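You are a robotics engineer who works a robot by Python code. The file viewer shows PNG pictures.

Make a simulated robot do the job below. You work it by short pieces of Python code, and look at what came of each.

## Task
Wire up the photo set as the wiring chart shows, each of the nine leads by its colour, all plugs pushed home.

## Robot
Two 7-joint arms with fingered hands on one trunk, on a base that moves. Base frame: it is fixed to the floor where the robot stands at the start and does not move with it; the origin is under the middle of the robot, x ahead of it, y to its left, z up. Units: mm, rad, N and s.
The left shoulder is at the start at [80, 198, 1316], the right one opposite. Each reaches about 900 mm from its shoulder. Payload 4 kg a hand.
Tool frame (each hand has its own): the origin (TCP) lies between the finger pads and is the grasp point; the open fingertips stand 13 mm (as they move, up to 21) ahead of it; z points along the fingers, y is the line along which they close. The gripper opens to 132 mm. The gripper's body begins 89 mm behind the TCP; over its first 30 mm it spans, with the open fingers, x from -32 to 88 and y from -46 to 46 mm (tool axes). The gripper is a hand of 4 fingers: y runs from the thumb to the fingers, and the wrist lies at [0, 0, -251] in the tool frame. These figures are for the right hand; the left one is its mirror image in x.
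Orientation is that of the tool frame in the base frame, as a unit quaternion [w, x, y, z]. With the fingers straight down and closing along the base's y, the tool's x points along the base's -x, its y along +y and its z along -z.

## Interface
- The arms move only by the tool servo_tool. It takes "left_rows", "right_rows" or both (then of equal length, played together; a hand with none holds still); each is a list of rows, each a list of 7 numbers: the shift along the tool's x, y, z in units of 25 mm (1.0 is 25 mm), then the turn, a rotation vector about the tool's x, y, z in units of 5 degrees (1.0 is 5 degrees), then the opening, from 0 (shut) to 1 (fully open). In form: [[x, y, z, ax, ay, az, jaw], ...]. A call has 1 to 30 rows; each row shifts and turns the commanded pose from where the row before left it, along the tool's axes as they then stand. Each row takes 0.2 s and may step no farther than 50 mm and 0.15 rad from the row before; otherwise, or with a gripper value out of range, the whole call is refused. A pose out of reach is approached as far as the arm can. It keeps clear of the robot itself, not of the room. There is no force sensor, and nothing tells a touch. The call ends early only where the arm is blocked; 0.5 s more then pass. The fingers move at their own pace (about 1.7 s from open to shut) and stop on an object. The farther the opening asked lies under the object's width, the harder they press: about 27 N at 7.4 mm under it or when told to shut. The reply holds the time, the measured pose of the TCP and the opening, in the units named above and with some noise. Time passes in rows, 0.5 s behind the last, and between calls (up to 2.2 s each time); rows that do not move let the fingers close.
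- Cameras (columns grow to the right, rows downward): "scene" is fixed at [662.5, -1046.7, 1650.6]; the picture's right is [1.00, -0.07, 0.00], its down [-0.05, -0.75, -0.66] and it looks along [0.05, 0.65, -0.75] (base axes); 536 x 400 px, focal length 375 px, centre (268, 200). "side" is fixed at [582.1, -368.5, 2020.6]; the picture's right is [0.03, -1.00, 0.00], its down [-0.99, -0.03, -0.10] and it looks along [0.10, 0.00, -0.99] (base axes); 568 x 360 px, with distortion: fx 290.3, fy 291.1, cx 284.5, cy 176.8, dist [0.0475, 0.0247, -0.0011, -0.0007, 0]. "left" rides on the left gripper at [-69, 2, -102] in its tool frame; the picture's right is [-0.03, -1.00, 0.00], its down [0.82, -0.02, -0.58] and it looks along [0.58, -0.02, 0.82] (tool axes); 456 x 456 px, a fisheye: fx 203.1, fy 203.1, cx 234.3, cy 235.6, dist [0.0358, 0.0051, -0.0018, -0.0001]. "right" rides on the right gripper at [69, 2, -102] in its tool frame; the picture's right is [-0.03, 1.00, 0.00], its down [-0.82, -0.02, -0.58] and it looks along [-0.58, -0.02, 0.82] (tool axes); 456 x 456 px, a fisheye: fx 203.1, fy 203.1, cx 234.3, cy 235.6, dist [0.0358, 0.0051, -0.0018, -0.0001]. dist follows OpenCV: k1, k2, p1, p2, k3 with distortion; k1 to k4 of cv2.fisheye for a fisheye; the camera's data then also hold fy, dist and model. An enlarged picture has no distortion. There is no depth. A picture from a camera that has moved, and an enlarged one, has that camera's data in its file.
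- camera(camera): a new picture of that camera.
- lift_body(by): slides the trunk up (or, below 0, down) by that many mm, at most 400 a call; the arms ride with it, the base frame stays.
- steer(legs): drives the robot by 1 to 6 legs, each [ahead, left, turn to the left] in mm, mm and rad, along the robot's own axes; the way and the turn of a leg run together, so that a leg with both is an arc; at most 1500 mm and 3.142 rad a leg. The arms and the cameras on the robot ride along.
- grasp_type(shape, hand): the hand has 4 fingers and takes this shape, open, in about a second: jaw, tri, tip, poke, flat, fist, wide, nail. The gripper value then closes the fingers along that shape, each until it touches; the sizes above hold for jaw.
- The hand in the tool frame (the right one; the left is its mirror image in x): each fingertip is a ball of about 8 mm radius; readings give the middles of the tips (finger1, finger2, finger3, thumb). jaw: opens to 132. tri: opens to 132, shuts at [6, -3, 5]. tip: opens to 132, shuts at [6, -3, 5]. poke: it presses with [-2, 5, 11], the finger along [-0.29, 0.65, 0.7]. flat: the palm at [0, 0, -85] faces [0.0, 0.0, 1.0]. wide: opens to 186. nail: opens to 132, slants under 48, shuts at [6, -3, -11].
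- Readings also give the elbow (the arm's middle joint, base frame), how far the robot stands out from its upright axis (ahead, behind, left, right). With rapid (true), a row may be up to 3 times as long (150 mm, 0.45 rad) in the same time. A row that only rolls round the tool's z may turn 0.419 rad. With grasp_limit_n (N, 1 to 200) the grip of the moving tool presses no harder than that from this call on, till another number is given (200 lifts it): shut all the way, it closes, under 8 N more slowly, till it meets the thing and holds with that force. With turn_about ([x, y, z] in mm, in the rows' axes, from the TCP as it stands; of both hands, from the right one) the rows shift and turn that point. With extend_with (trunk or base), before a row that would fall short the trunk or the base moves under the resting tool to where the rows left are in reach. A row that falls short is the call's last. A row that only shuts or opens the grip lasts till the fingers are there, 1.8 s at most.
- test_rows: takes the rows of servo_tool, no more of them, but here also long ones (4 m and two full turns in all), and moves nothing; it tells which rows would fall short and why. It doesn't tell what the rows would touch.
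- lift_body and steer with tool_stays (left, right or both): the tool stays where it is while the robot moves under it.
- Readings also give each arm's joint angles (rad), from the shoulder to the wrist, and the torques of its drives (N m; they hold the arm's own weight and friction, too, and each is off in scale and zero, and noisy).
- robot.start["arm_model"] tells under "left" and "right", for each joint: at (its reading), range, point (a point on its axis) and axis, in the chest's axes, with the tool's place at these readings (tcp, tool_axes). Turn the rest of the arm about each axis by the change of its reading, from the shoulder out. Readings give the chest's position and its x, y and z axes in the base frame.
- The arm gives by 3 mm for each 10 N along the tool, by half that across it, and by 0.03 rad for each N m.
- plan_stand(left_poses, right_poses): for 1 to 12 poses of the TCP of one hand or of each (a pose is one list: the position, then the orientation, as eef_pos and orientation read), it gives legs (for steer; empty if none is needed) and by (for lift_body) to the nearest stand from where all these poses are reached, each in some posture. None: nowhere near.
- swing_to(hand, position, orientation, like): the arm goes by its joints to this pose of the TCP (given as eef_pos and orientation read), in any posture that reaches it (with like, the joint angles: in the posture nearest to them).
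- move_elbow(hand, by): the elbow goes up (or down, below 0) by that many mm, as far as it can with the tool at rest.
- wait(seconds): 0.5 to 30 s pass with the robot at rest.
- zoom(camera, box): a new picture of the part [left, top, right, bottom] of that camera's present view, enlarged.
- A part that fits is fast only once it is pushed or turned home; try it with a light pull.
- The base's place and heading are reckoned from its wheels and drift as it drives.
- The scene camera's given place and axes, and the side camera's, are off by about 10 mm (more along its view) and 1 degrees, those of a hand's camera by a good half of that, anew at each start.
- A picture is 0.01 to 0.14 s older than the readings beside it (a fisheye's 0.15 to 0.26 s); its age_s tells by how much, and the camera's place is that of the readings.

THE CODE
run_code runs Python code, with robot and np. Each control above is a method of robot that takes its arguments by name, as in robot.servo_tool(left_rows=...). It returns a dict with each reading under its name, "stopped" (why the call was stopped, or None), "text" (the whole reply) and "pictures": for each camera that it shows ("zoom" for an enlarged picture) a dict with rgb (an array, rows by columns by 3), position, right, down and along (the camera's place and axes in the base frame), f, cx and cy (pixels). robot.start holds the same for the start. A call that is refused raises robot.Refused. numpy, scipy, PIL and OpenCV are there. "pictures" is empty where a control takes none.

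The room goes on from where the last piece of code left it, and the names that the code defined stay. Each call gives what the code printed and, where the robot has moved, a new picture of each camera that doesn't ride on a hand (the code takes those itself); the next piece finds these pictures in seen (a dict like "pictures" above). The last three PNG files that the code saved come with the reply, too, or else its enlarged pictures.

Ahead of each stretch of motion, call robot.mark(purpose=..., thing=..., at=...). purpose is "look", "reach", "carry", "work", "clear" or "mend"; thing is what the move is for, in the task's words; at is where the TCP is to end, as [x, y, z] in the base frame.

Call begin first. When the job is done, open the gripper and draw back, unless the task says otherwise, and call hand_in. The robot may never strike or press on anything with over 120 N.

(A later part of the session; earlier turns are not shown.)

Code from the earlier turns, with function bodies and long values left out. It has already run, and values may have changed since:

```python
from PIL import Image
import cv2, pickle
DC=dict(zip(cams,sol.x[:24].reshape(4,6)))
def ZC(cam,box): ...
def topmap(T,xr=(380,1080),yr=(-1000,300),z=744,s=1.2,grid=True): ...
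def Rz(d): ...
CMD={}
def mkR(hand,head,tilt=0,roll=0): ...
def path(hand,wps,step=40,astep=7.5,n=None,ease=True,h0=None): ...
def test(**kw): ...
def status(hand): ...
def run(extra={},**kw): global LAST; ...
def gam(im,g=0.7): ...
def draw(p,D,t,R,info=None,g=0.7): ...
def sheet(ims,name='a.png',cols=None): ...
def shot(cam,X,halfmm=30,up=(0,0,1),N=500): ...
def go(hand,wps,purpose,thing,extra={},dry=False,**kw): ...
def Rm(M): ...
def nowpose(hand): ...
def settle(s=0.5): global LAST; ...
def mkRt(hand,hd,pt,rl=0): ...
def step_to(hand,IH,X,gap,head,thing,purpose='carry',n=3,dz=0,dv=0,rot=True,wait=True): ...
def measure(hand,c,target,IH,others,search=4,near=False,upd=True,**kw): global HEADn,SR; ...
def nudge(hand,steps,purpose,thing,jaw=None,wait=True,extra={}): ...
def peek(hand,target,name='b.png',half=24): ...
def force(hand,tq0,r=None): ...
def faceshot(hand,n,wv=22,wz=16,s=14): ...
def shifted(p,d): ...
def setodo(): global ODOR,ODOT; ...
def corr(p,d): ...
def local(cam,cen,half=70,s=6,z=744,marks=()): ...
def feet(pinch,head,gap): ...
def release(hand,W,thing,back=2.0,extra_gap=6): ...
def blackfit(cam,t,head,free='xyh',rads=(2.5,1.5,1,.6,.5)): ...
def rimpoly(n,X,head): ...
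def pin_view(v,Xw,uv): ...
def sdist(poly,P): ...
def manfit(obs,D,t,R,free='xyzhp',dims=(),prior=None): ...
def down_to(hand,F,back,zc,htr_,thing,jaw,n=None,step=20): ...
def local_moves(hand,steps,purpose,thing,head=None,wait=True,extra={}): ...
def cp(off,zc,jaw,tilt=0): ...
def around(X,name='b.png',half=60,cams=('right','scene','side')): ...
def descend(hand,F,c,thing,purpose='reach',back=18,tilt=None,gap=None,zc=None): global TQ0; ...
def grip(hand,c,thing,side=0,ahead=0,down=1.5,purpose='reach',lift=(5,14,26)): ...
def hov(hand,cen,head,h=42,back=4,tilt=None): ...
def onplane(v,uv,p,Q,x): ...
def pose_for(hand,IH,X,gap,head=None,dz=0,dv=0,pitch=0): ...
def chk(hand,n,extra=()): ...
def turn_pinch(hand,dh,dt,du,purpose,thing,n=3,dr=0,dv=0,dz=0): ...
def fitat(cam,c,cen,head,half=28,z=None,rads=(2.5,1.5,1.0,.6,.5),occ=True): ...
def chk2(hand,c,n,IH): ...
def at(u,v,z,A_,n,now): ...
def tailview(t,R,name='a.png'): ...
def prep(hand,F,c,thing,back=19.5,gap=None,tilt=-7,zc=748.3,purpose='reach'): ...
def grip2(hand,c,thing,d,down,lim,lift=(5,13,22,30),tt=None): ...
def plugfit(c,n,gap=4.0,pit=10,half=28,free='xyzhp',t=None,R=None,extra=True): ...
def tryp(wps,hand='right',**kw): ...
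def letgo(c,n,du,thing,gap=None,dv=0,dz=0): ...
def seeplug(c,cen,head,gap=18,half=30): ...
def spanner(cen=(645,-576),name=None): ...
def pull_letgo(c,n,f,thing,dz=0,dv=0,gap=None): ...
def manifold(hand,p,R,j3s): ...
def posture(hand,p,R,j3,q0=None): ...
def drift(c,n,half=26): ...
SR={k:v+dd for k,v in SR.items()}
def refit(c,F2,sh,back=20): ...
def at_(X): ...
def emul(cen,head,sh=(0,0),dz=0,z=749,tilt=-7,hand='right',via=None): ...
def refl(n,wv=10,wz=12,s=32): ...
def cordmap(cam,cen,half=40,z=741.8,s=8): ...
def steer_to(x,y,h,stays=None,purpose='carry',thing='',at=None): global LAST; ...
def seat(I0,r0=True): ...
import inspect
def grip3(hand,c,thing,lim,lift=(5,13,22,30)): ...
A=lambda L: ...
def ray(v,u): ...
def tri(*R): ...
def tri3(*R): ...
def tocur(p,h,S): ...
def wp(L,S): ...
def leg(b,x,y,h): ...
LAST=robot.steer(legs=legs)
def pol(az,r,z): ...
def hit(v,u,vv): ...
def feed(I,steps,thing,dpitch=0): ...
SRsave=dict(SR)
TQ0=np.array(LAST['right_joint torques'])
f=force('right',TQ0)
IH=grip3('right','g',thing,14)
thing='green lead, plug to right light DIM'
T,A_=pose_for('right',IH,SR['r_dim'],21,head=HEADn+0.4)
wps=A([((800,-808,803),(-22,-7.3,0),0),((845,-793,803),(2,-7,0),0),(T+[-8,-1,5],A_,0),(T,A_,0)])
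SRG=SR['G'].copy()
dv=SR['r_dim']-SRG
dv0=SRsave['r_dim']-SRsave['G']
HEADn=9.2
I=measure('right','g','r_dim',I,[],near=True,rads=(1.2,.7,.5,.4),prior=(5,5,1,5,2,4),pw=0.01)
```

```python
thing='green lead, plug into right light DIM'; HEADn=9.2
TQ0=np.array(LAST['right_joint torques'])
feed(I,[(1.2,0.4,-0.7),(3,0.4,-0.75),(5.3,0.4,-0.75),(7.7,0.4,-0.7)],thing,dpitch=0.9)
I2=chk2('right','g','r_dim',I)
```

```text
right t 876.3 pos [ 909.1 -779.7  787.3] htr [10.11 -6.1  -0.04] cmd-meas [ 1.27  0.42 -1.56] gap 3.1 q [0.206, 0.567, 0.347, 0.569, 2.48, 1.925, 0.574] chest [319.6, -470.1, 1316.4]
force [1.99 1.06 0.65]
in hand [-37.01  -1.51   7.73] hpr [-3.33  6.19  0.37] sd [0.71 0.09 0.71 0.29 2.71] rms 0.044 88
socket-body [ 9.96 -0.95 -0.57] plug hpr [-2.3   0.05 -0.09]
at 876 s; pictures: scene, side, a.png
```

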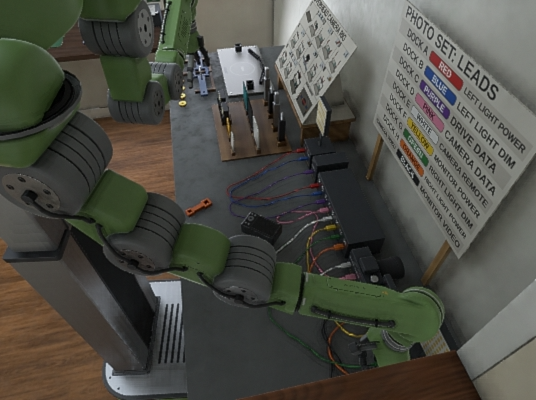

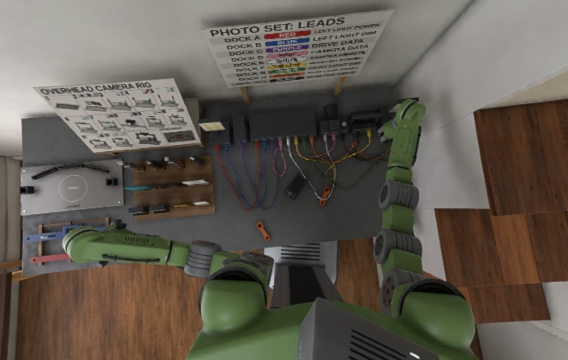

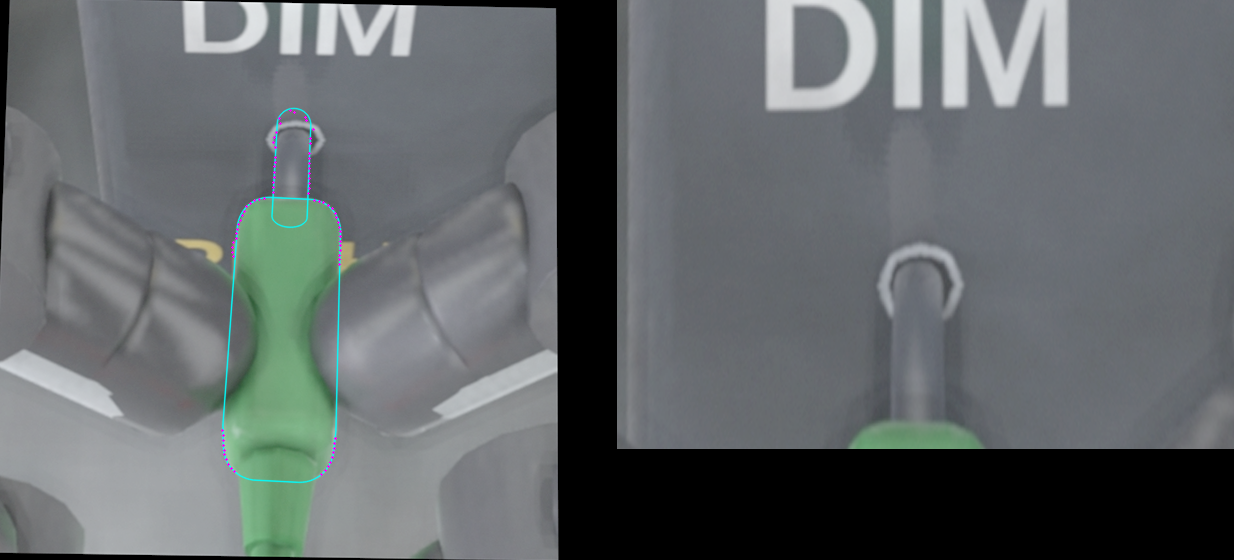

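```python
nudge('right',[(1.2,-0.9,0),(3.5,-1.1,0),(6,-1.1,0),(8.5,-1.1,0.15),(11,-1.1,0.35),(13.5,-1.1,0.55),(15.8,-1.1,0.75),(17.4,-1.1,0.9),(18.4,-1.1,0.95)],'work',thing,extra=dict(grasp_limit_n=19))
I2=chk2('right','g','r_dim',I2)
```

```text
right t 878.9 pos [ 923.1 -778.7  785. ] htr [ 9.88 -6.44 -0.02] cmd-meas [5.61 1.28 1.69] gap 2.9 q [0.197, 0.712, 0.225, 0.478, 2.519, 1.845, 0.628] chest [316.4, -471.6, 1315.5]
torq [-5.29, 24.42, 16.71, 7.76, 1.75, -1.44, -0.05] tips [[17.4, 4.7, 3.4], [-18.9, 9.0, 4.0], [-17.8, -9.7, 4.2], [17.7, -6.8, 4.1]]
force [15.72  2.35 -2.08]
in hand [-34.78  -0.93   7.2 ] hpr [-1.08  6.4   0.14] sd [0.61 0.11 0.64 0.31 2.49] rms 0.042 61
socket-body [-0.36 -0.29 -0.42] plug hpr [-0.29 -0.08  0.11]
at 879 s; pictures: scene, side, a.png
```

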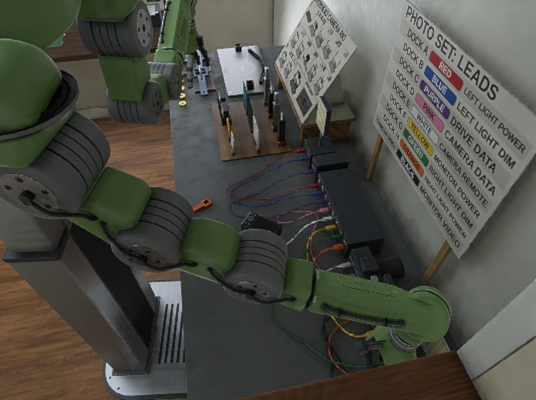

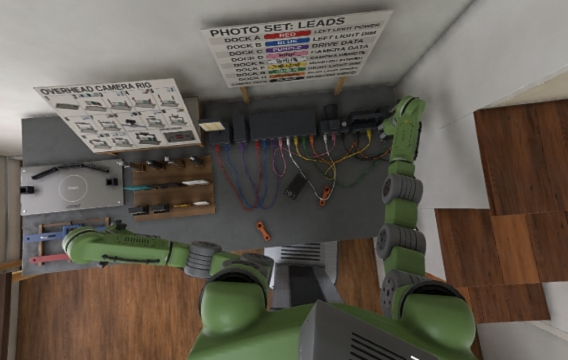

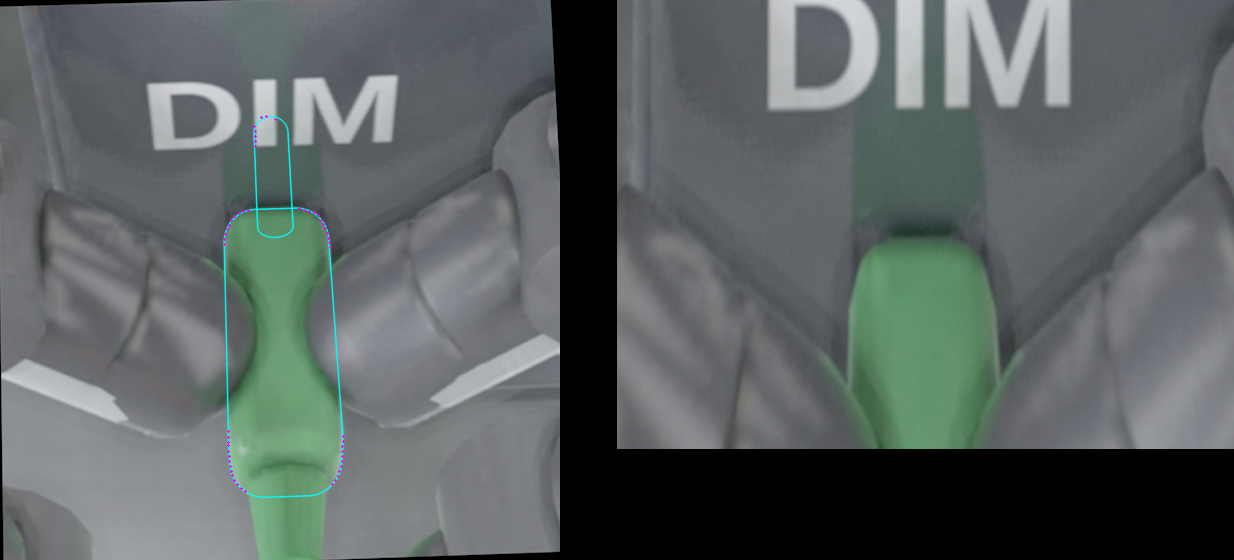

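```python
pull_letgo('g','r_dim',17,'green lead, plug in right light DIM',dz=-0.6)
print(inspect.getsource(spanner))
im=spanner((645,-545))
T_=[ZC('side',[x0,y0,x0+60,y0+38]) for x0 in (285,325) for y0 in (150,180)]
Image.fromarray(topmap(T_,(540,800),(-720,-400),748,4.0)).save('b.png')
```

```text
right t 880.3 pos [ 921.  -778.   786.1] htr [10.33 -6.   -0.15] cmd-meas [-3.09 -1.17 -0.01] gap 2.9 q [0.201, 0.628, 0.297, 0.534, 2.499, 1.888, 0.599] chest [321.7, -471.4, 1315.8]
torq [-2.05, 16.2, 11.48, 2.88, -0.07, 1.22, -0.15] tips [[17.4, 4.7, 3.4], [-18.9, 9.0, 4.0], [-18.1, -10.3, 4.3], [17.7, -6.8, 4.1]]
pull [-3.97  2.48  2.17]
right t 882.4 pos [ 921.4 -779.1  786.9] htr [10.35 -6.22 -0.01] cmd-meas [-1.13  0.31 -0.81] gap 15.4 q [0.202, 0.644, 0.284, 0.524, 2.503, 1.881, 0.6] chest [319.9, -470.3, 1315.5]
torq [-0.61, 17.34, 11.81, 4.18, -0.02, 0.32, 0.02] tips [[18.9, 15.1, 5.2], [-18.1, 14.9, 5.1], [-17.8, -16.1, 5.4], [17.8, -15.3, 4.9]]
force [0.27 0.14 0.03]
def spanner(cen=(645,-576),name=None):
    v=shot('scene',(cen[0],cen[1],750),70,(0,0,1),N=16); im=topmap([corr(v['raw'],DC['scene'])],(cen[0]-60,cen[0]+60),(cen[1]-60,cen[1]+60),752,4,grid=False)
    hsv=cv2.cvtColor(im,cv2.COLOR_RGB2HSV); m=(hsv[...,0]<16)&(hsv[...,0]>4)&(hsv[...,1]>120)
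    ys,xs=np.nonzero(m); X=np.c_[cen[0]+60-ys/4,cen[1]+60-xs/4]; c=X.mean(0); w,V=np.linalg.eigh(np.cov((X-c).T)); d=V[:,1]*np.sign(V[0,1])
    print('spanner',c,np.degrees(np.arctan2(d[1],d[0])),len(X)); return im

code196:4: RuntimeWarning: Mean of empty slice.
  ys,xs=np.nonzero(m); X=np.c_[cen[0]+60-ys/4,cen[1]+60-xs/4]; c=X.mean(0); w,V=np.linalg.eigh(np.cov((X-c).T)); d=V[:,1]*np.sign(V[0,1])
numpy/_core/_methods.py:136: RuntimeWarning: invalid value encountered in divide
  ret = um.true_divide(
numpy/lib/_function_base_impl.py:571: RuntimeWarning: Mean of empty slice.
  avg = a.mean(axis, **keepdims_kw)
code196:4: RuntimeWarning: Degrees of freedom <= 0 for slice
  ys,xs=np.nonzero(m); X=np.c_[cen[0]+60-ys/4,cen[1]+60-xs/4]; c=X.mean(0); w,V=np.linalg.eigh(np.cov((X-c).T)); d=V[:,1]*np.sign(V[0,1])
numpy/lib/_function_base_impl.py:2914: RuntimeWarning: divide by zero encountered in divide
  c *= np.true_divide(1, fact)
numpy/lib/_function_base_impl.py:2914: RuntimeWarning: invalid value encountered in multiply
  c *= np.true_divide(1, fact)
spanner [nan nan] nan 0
at 882 s; pictures: scene, side, a.png, b.png
```

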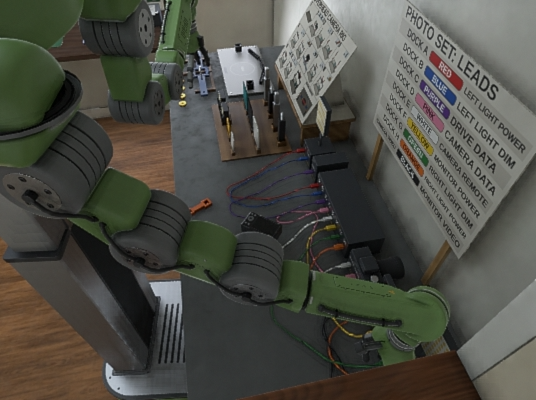

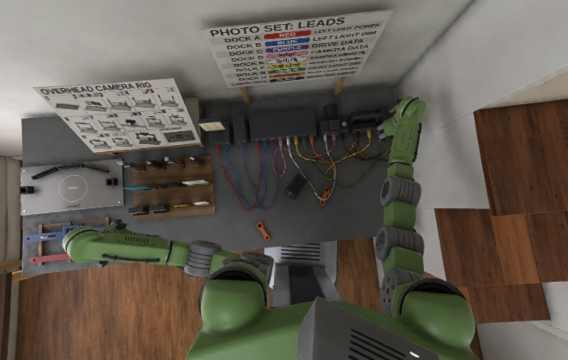

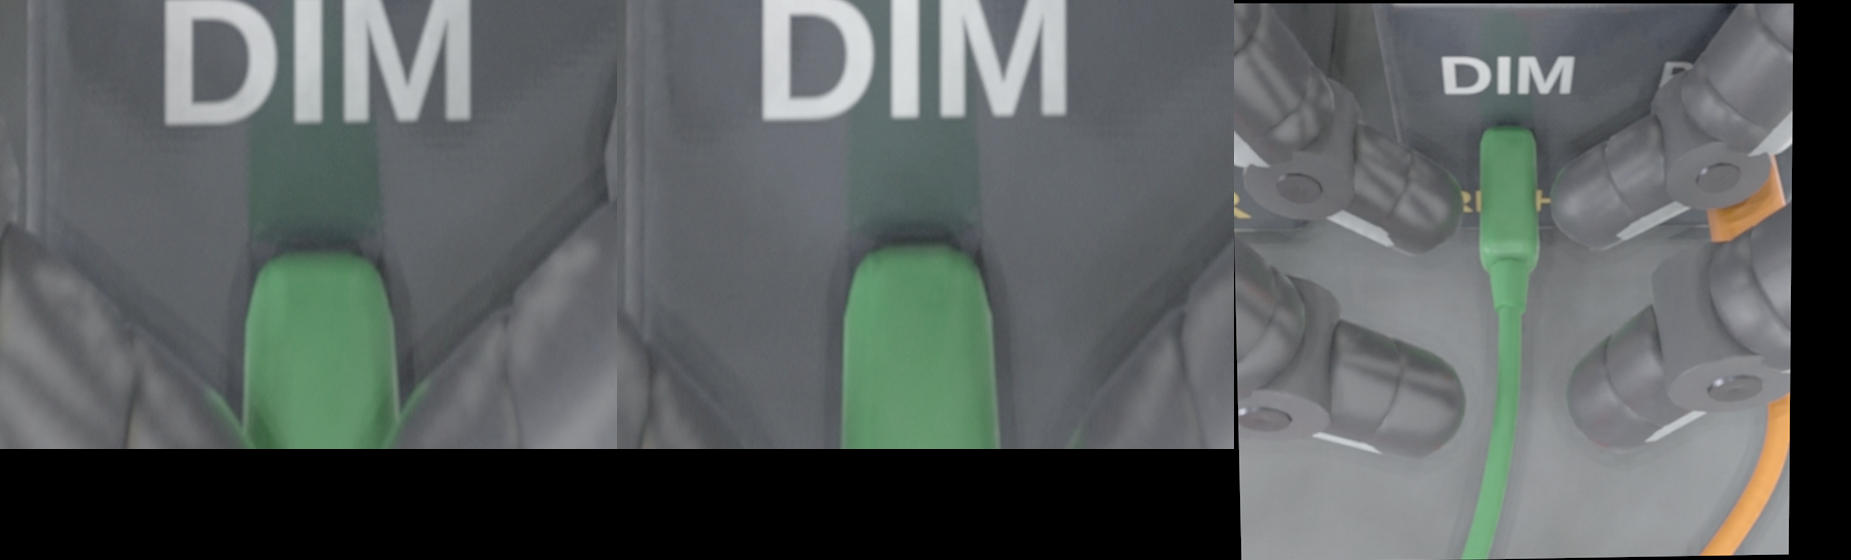

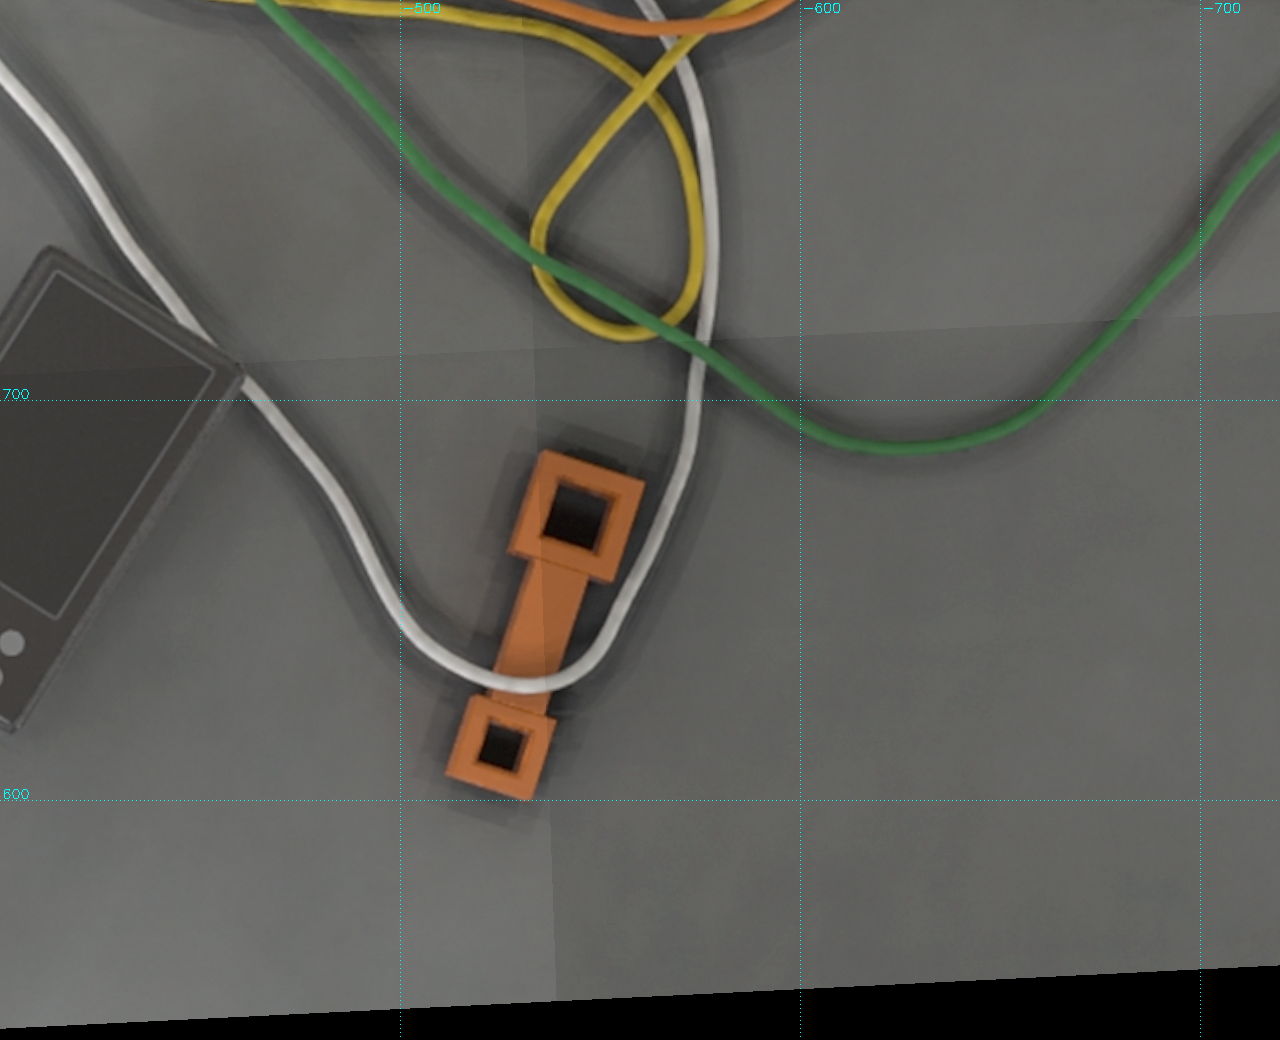

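```python
s0=dict(robot.start['pictures']['side']); s0['cam']='side'; c0=dict(robot.start['pictures']['scene']); c0['cam']='scene'
s1=robot.camera(camera='side')['pictures']['side']; s1['cam']='side'
def mp(p,cam,xr,yr,z,s): return topmap([corr(p,DC[cam])],xr,yr,z,s)
a=mp(s0,'side',(560,740),(-660,-470),755,4); b=mp(s1,'side',(560,740),(-660,-470),755,4); c=mp(c0,'scene',(560,740),(-660,-470),755,4)
Image.fromarray(gam(np.hstack([a,b]),0.7)).save('a.png'); Image.fromarray(gam(c,0.7)).save('c.png')
crop=lambda p:cv2.resize(p['rgb'][95:280,10:430],None,fx=4,fy=4,interpolation=cv2.INTER_CUBIC)
Image.fromarray(gam(np.vstack([crop(s0),crop(s1)]),0.7)).save('b.png')
```

```text
at 882 s; pictures: a.png, c.png, b.png
```

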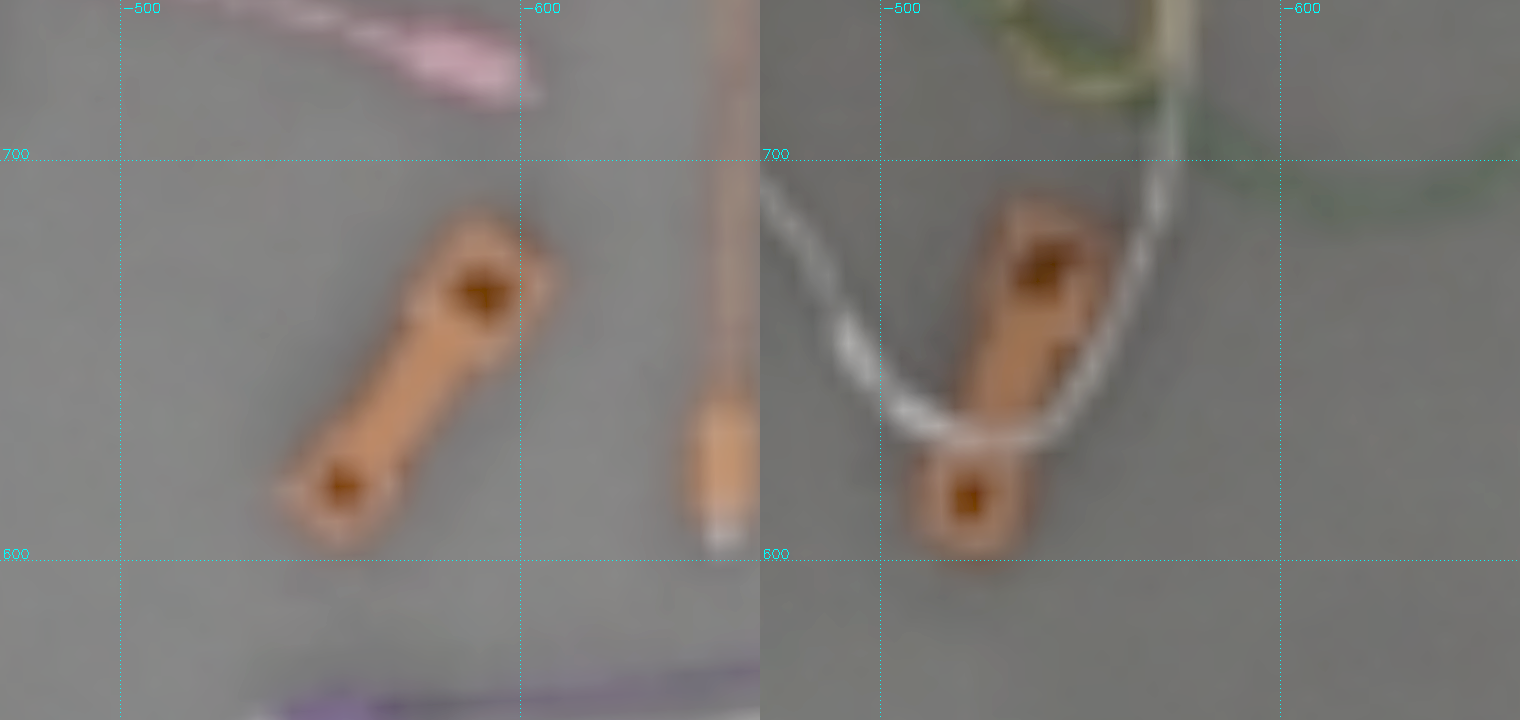

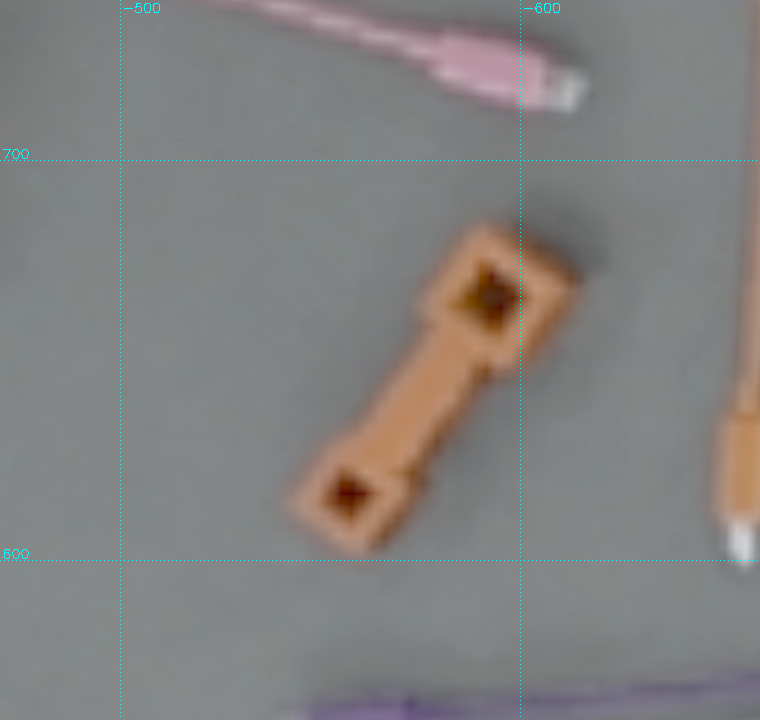

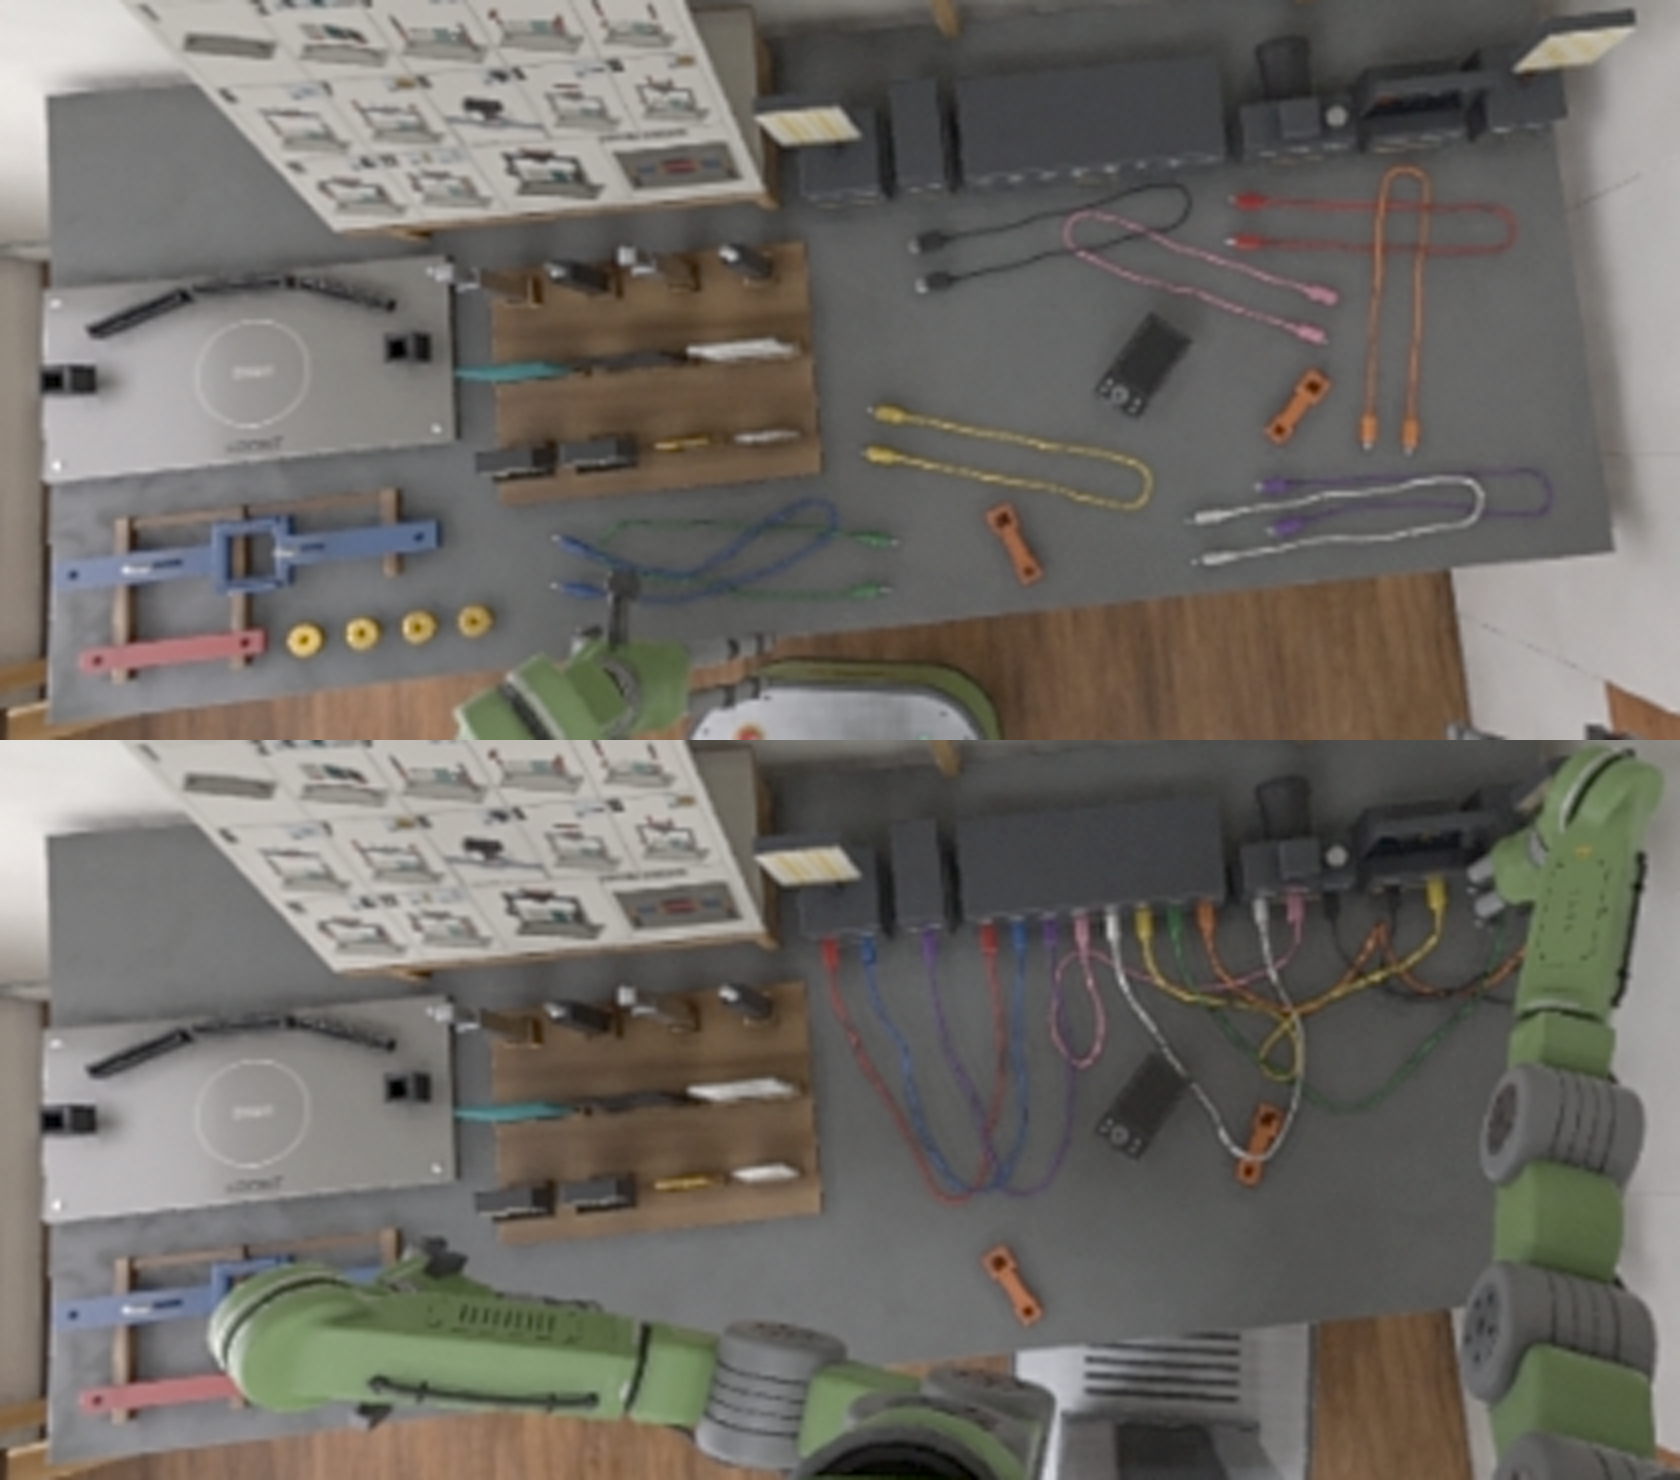

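```python
p,R,j=CMD['right']; M=Rz(HEADn); j3=60/132
robot.mark(purpose='clear',thing='green lead, plug in right light DIM',at=[float(x) for x in p+M@[-8,0,34]])
run(right=[(p+M@[-2,0,14],R,j),(p+M@[-8,0,34],R,j)])
thing='spanner that the white cord shifted'
mid=np.array([644.5+4,-531.5+4]); ax=Rz(-18.5)[:2,0]; lf=Rz(-18.5)[:2,1]; hh=-23.0
fb=mid+7*ax+20*lf; Tc=fb-18*Rz(hh)[:2,0]-38*Rz(hh)[:2,1]; print(Tc)
ok=go('right',A([((860,-745,858),(5,-5,0),0.2),((740,-640,858),(-10,-2,0),0.35),((650,-558,825),(-21,0,0),j3),((Tc[0],Tc[1],800),(hh,0,0),j3)]),'mend',thing,step=38); settle()
print(LAST['right_fingertips']); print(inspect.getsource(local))
p,Q=nowpose('right'); tips=[p+Q@np.array(t) for t in LAST['right_fingertips']]
a=gam(local('right',np.r_[mid,758],55,7,z=758,marks=[(t[0],t[1]) for t in tips]),0.6)
sheet([a,gam(shot('scene',np.r_[mid,755],60,(0,0,1),N=770)['rgb'],0.6)],'a.png')
```

```text
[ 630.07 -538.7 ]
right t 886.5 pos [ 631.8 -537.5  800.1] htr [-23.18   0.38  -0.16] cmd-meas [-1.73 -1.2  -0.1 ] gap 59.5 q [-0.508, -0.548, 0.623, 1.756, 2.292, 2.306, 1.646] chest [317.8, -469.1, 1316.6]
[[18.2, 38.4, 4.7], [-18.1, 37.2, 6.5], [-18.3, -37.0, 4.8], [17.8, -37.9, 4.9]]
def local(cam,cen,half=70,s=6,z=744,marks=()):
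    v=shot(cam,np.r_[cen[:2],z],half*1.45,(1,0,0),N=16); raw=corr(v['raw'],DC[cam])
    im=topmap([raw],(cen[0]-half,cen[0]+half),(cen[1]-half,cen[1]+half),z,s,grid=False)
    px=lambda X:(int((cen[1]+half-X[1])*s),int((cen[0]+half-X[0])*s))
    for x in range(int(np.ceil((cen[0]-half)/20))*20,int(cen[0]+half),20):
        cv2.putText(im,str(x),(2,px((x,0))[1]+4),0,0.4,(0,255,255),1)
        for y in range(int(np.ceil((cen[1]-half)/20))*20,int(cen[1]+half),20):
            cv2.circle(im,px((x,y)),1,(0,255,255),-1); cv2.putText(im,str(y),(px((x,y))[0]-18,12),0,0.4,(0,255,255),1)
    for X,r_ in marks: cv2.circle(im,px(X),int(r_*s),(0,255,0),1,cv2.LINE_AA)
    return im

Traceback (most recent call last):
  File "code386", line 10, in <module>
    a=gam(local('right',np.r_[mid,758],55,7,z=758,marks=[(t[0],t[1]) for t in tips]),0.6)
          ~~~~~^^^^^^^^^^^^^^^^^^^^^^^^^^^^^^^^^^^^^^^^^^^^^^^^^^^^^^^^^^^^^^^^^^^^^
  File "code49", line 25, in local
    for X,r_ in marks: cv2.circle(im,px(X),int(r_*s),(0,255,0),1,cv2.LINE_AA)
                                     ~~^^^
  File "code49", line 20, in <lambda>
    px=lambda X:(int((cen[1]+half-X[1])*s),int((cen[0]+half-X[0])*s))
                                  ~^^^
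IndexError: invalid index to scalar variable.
at 887 s; pictures: scene, side, 3787_zoom.png
```

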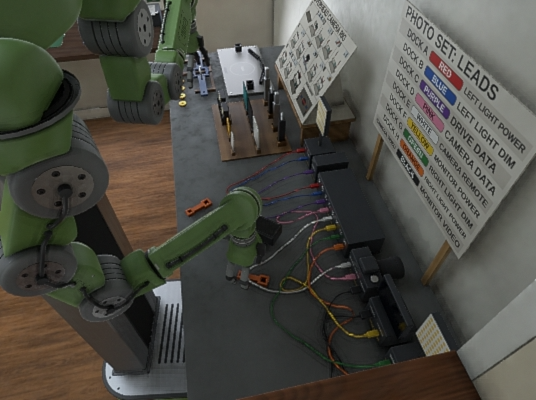

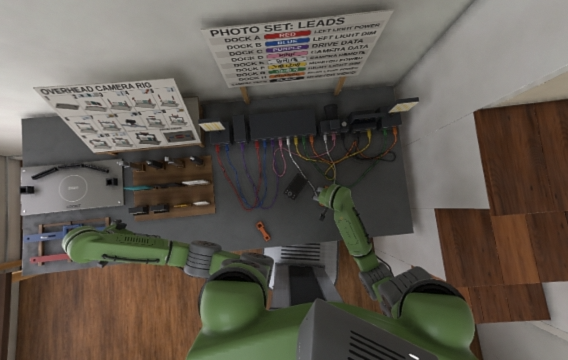

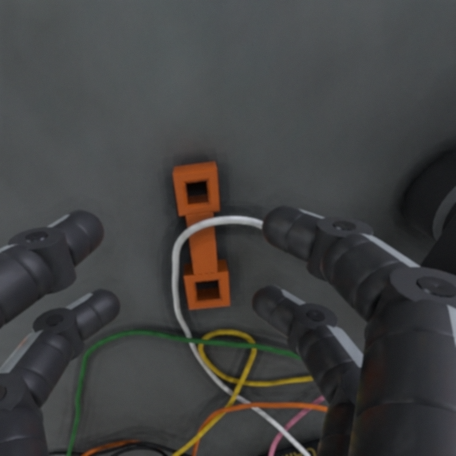

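```python
p,Q=nowpose('right'); tips=[p+Q@np.array(t) for t in LAST['right_fingertips']]; print(np.round(tips,1))
a=gam(local('right',np.r_[mid,752],55,7,z=752,marks=[(t,8) for t in tips]),0.6)
vh=shot('right',np.r_[mid,752],55,Rz(hh)[:,0],N=770); vs=shot('scene',np.r_[mid,755],55,(0,0,1),N=770)
sheet([a,gam(vh['rgb'],0.6)],'a.png'); sheet([gam(vs['rgb'],0.6)],'b.png')
```

```text
[[ 628.9 -493.4  795.5]
 [ 661.8 -508.8  793.8]
 [ 632.7 -577.   795.7]
 [ 599.2 -563.7  795.4]]
at 887 s; pictures: a.png, b.png
```

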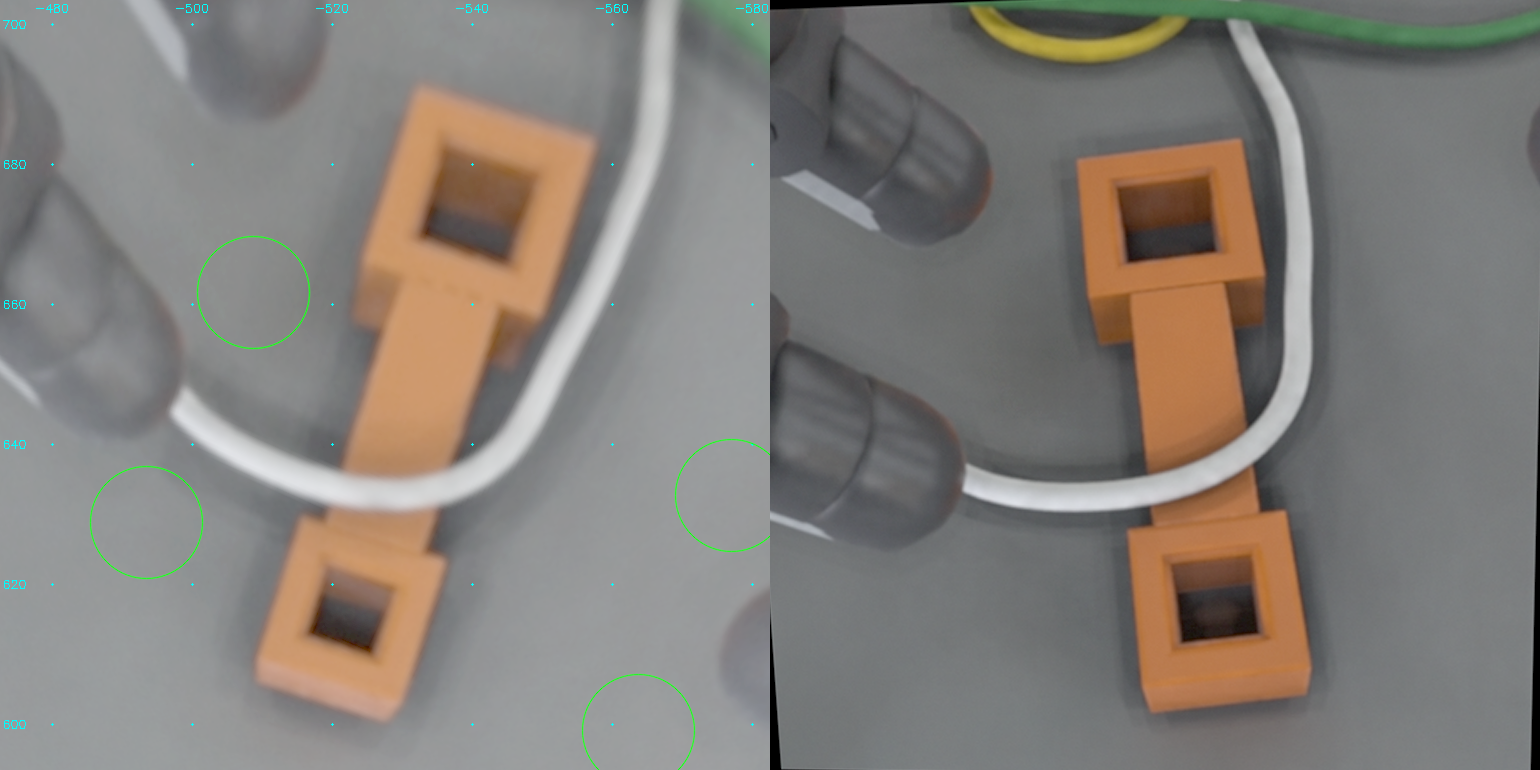

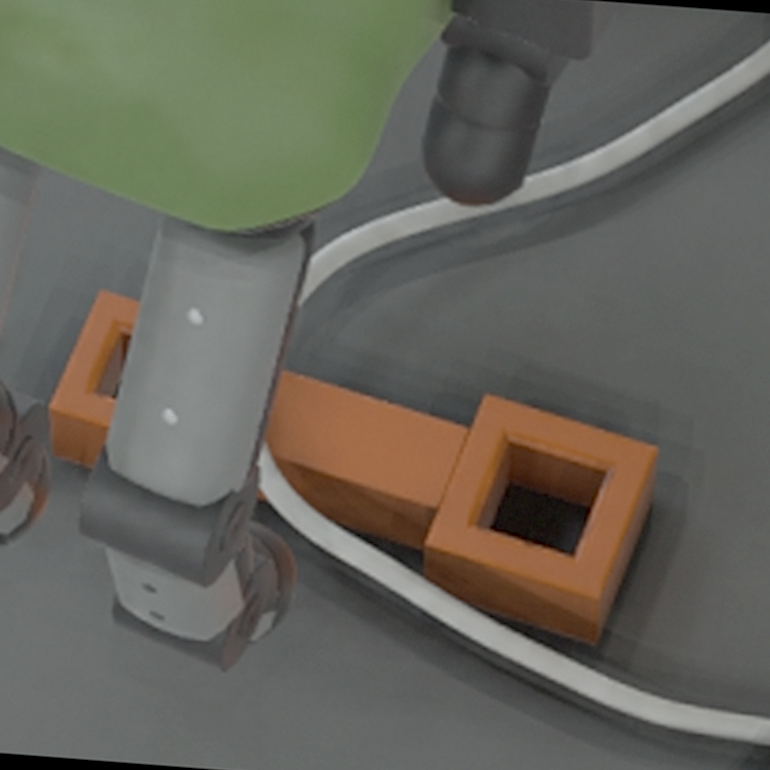

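```python
now=nowpose('right'); off=CMD['right'][0]-now[0]; print(off)
TQ0=np.array(LAST['right_joint torques'])
T0=np.array([625.0,-540.0,757.7])+off*[1,1,0]; m0=np.array([646,-530.]); Tk=np.array([622.2,-546.7])
W_=[(T0+[1,1,12],(-23,0,0),j3),(T0,(-23,0,0),j3)]
P=path('right',W_,step=14,astep=5)
for s in (0,0.1,0.24,0.4,0.56,0.72,0.86,0.96,1.0):
    xy=m0+s*np.array([-1.5,-41])+Rz(-17.5*s)[:2,:2]@(Tk-m0); P.append((np.r_[xy+off[:2],757.7],mkR('right',-22.7-17.5*s,0,0),j3))
print(test(right=P)['text'][:60])
robot.mark(purpose='mend',thing=thing,at=[float(x) for x in P[-1][0]]); run(right=P); settle(); status('right')
p,Q=nowpose('right'); tips=[p+Q@np.array(t) for t in LAST['right_fingertips']]; print(np.round(tips,1),force('right',TQ0))
c_=np.array([644,-570,752.])
sheet([gam(local('right',c_,60,6.4,z=752,marks=[(t,8) for t in tips]),0.6),gam(shot('scene',c_,70,(0,0,1),N=770)['rgb'],0.6)],'a.png')
```

```text
[-0.39 -2.88 -0.33]
every row is in reach
right fingertips at the last pose, as 
right t 891.1 pos [ 615.8 -582.4  757.8] htr [-40.13   0.04  -0.11] cmd-meas [ 0.59 -0.25 -0.1 ] gap 59.8 q [-0.367, -0.581, 0.475, 1.81, 2.423, 2.103, 1.929] chest [317.6, -469.1, 1316.6]
[[ 625.9 -540.2  752.5]
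 [ 653.6 -564.5  751.3]
 [ 605.4 -621.4  752.7]
 [ 577.1 -598.9  752.5]] [-2.29 -1.51  0.6 ]
at 891 s; pictures: scene, side, a.png
```

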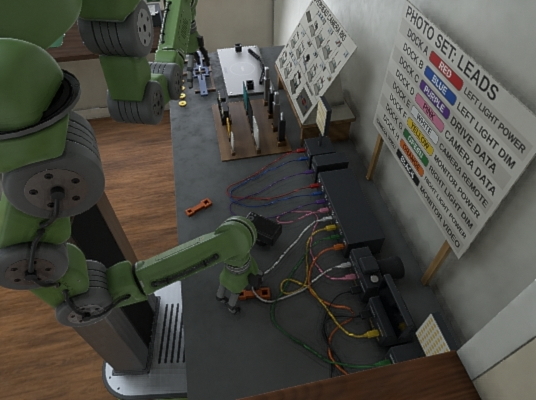

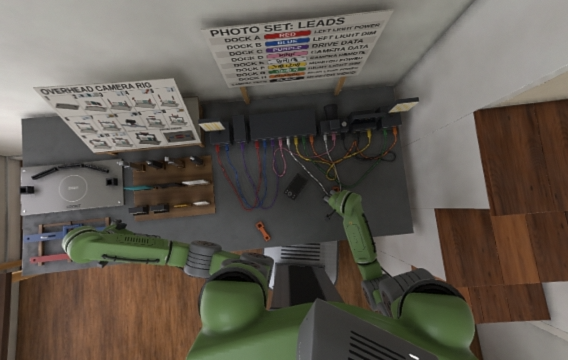

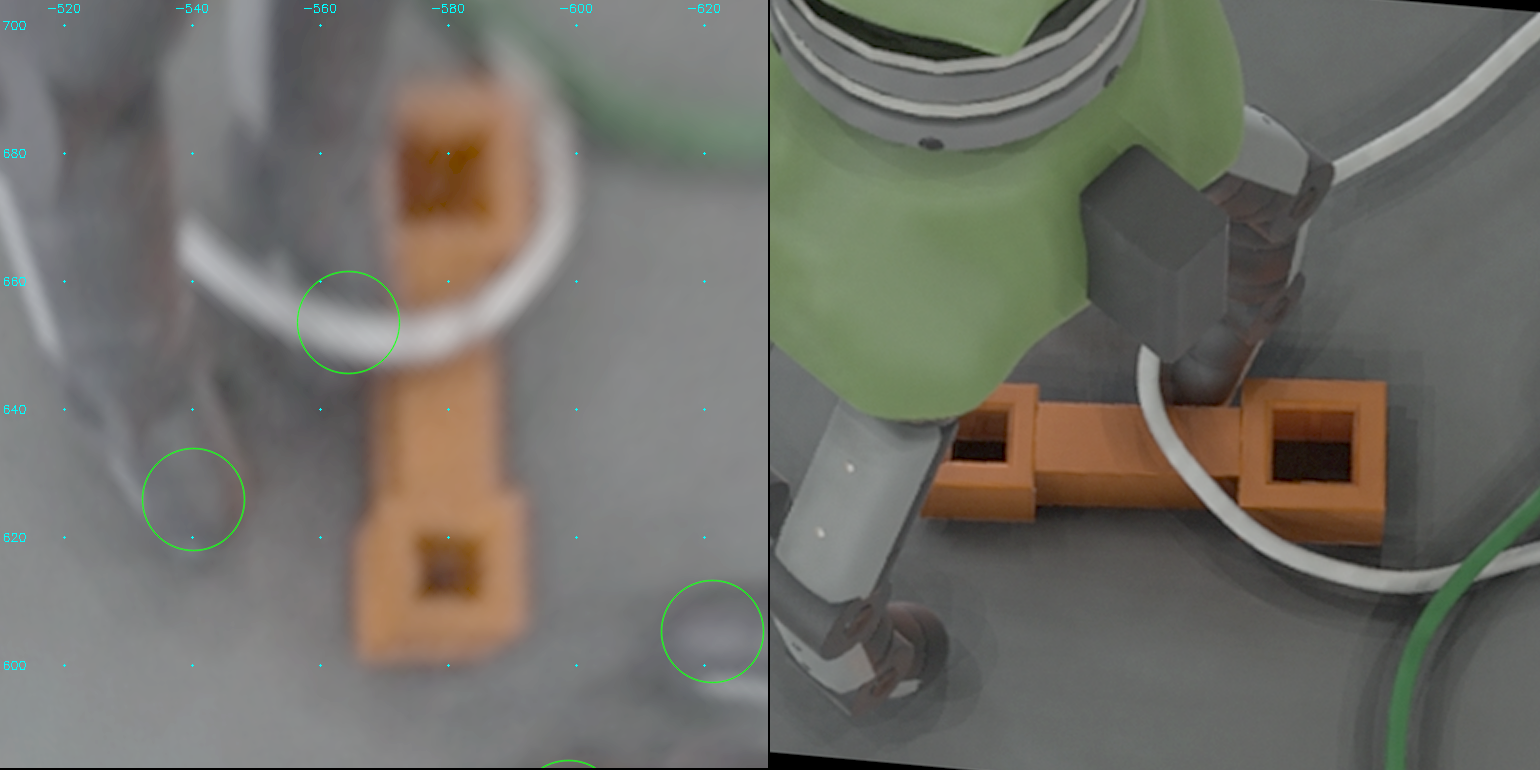

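```python
now=nowpose('right'); off=CMD['right'][0]-now[0]; print(off); off[2]=0
bt=np.array([-18,-38,5.]); piv=np.array([673,-579.]); r0=np.array([-60,-18.5])
def bp(xy,roll,hd=-40,z=752.3):
    R=mkR('right',hd,0,roll); return (np.r_[xy,z]+off-R@bt,R,j3)
P=[bp((607,-620.5),5),bp((608,-619),11.5),bp((610,-613),16.5),bp((612,-603),17)]
for a_ in (0,-6,-13,-20,-27,-32,-34): P.append(bp(piv+Rz(a_)[:2,:2]@r0,17))
print(test(right=P)['text'][:80])
robot.mark(purpose='mend',thing=thing,at=[float(x) for x in P[-1][0]]); run(right=P); settle(); status('right')
p,Q=nowpose('right'); tips=[p+Q@np.array(t) for t in LAST['right_fingertips']]; print(np.round(tips,1))
c_=np.array([644,-565,754.])
sheet([gam(local('right',c_,60,6.4,z=754,marks=[(t,8) for t in tips]),0.6),gam(shot('scene',c_,70,(0,0,1),N=770)['rgb'],0.6)],'a.png')
```

```text
[ 1.23 -1.39  0.34]
every row is in reach
right fingertips at the last pose, as now bent (base frame
right t 894.2 pos [ 622.8 -522.9  768.7] htr [-40.13   0.24  17.11] cmd-meas [-0.02 -0.99 -0.51] gap 59.7 q [-0.456, -0.641, 0.361, 1.963, 2.747, 1.688, 2.218] chest [317.5, -469.2, 1316.6]
[[ 632.1 -480.2  774.9]
 [ 659.9 -504.   773.8]
 [ 613.5 -558.   752.7]
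 [ 585.6 -536.3  752.1]]
at 894 s; pictures: scene, side, a.png
```

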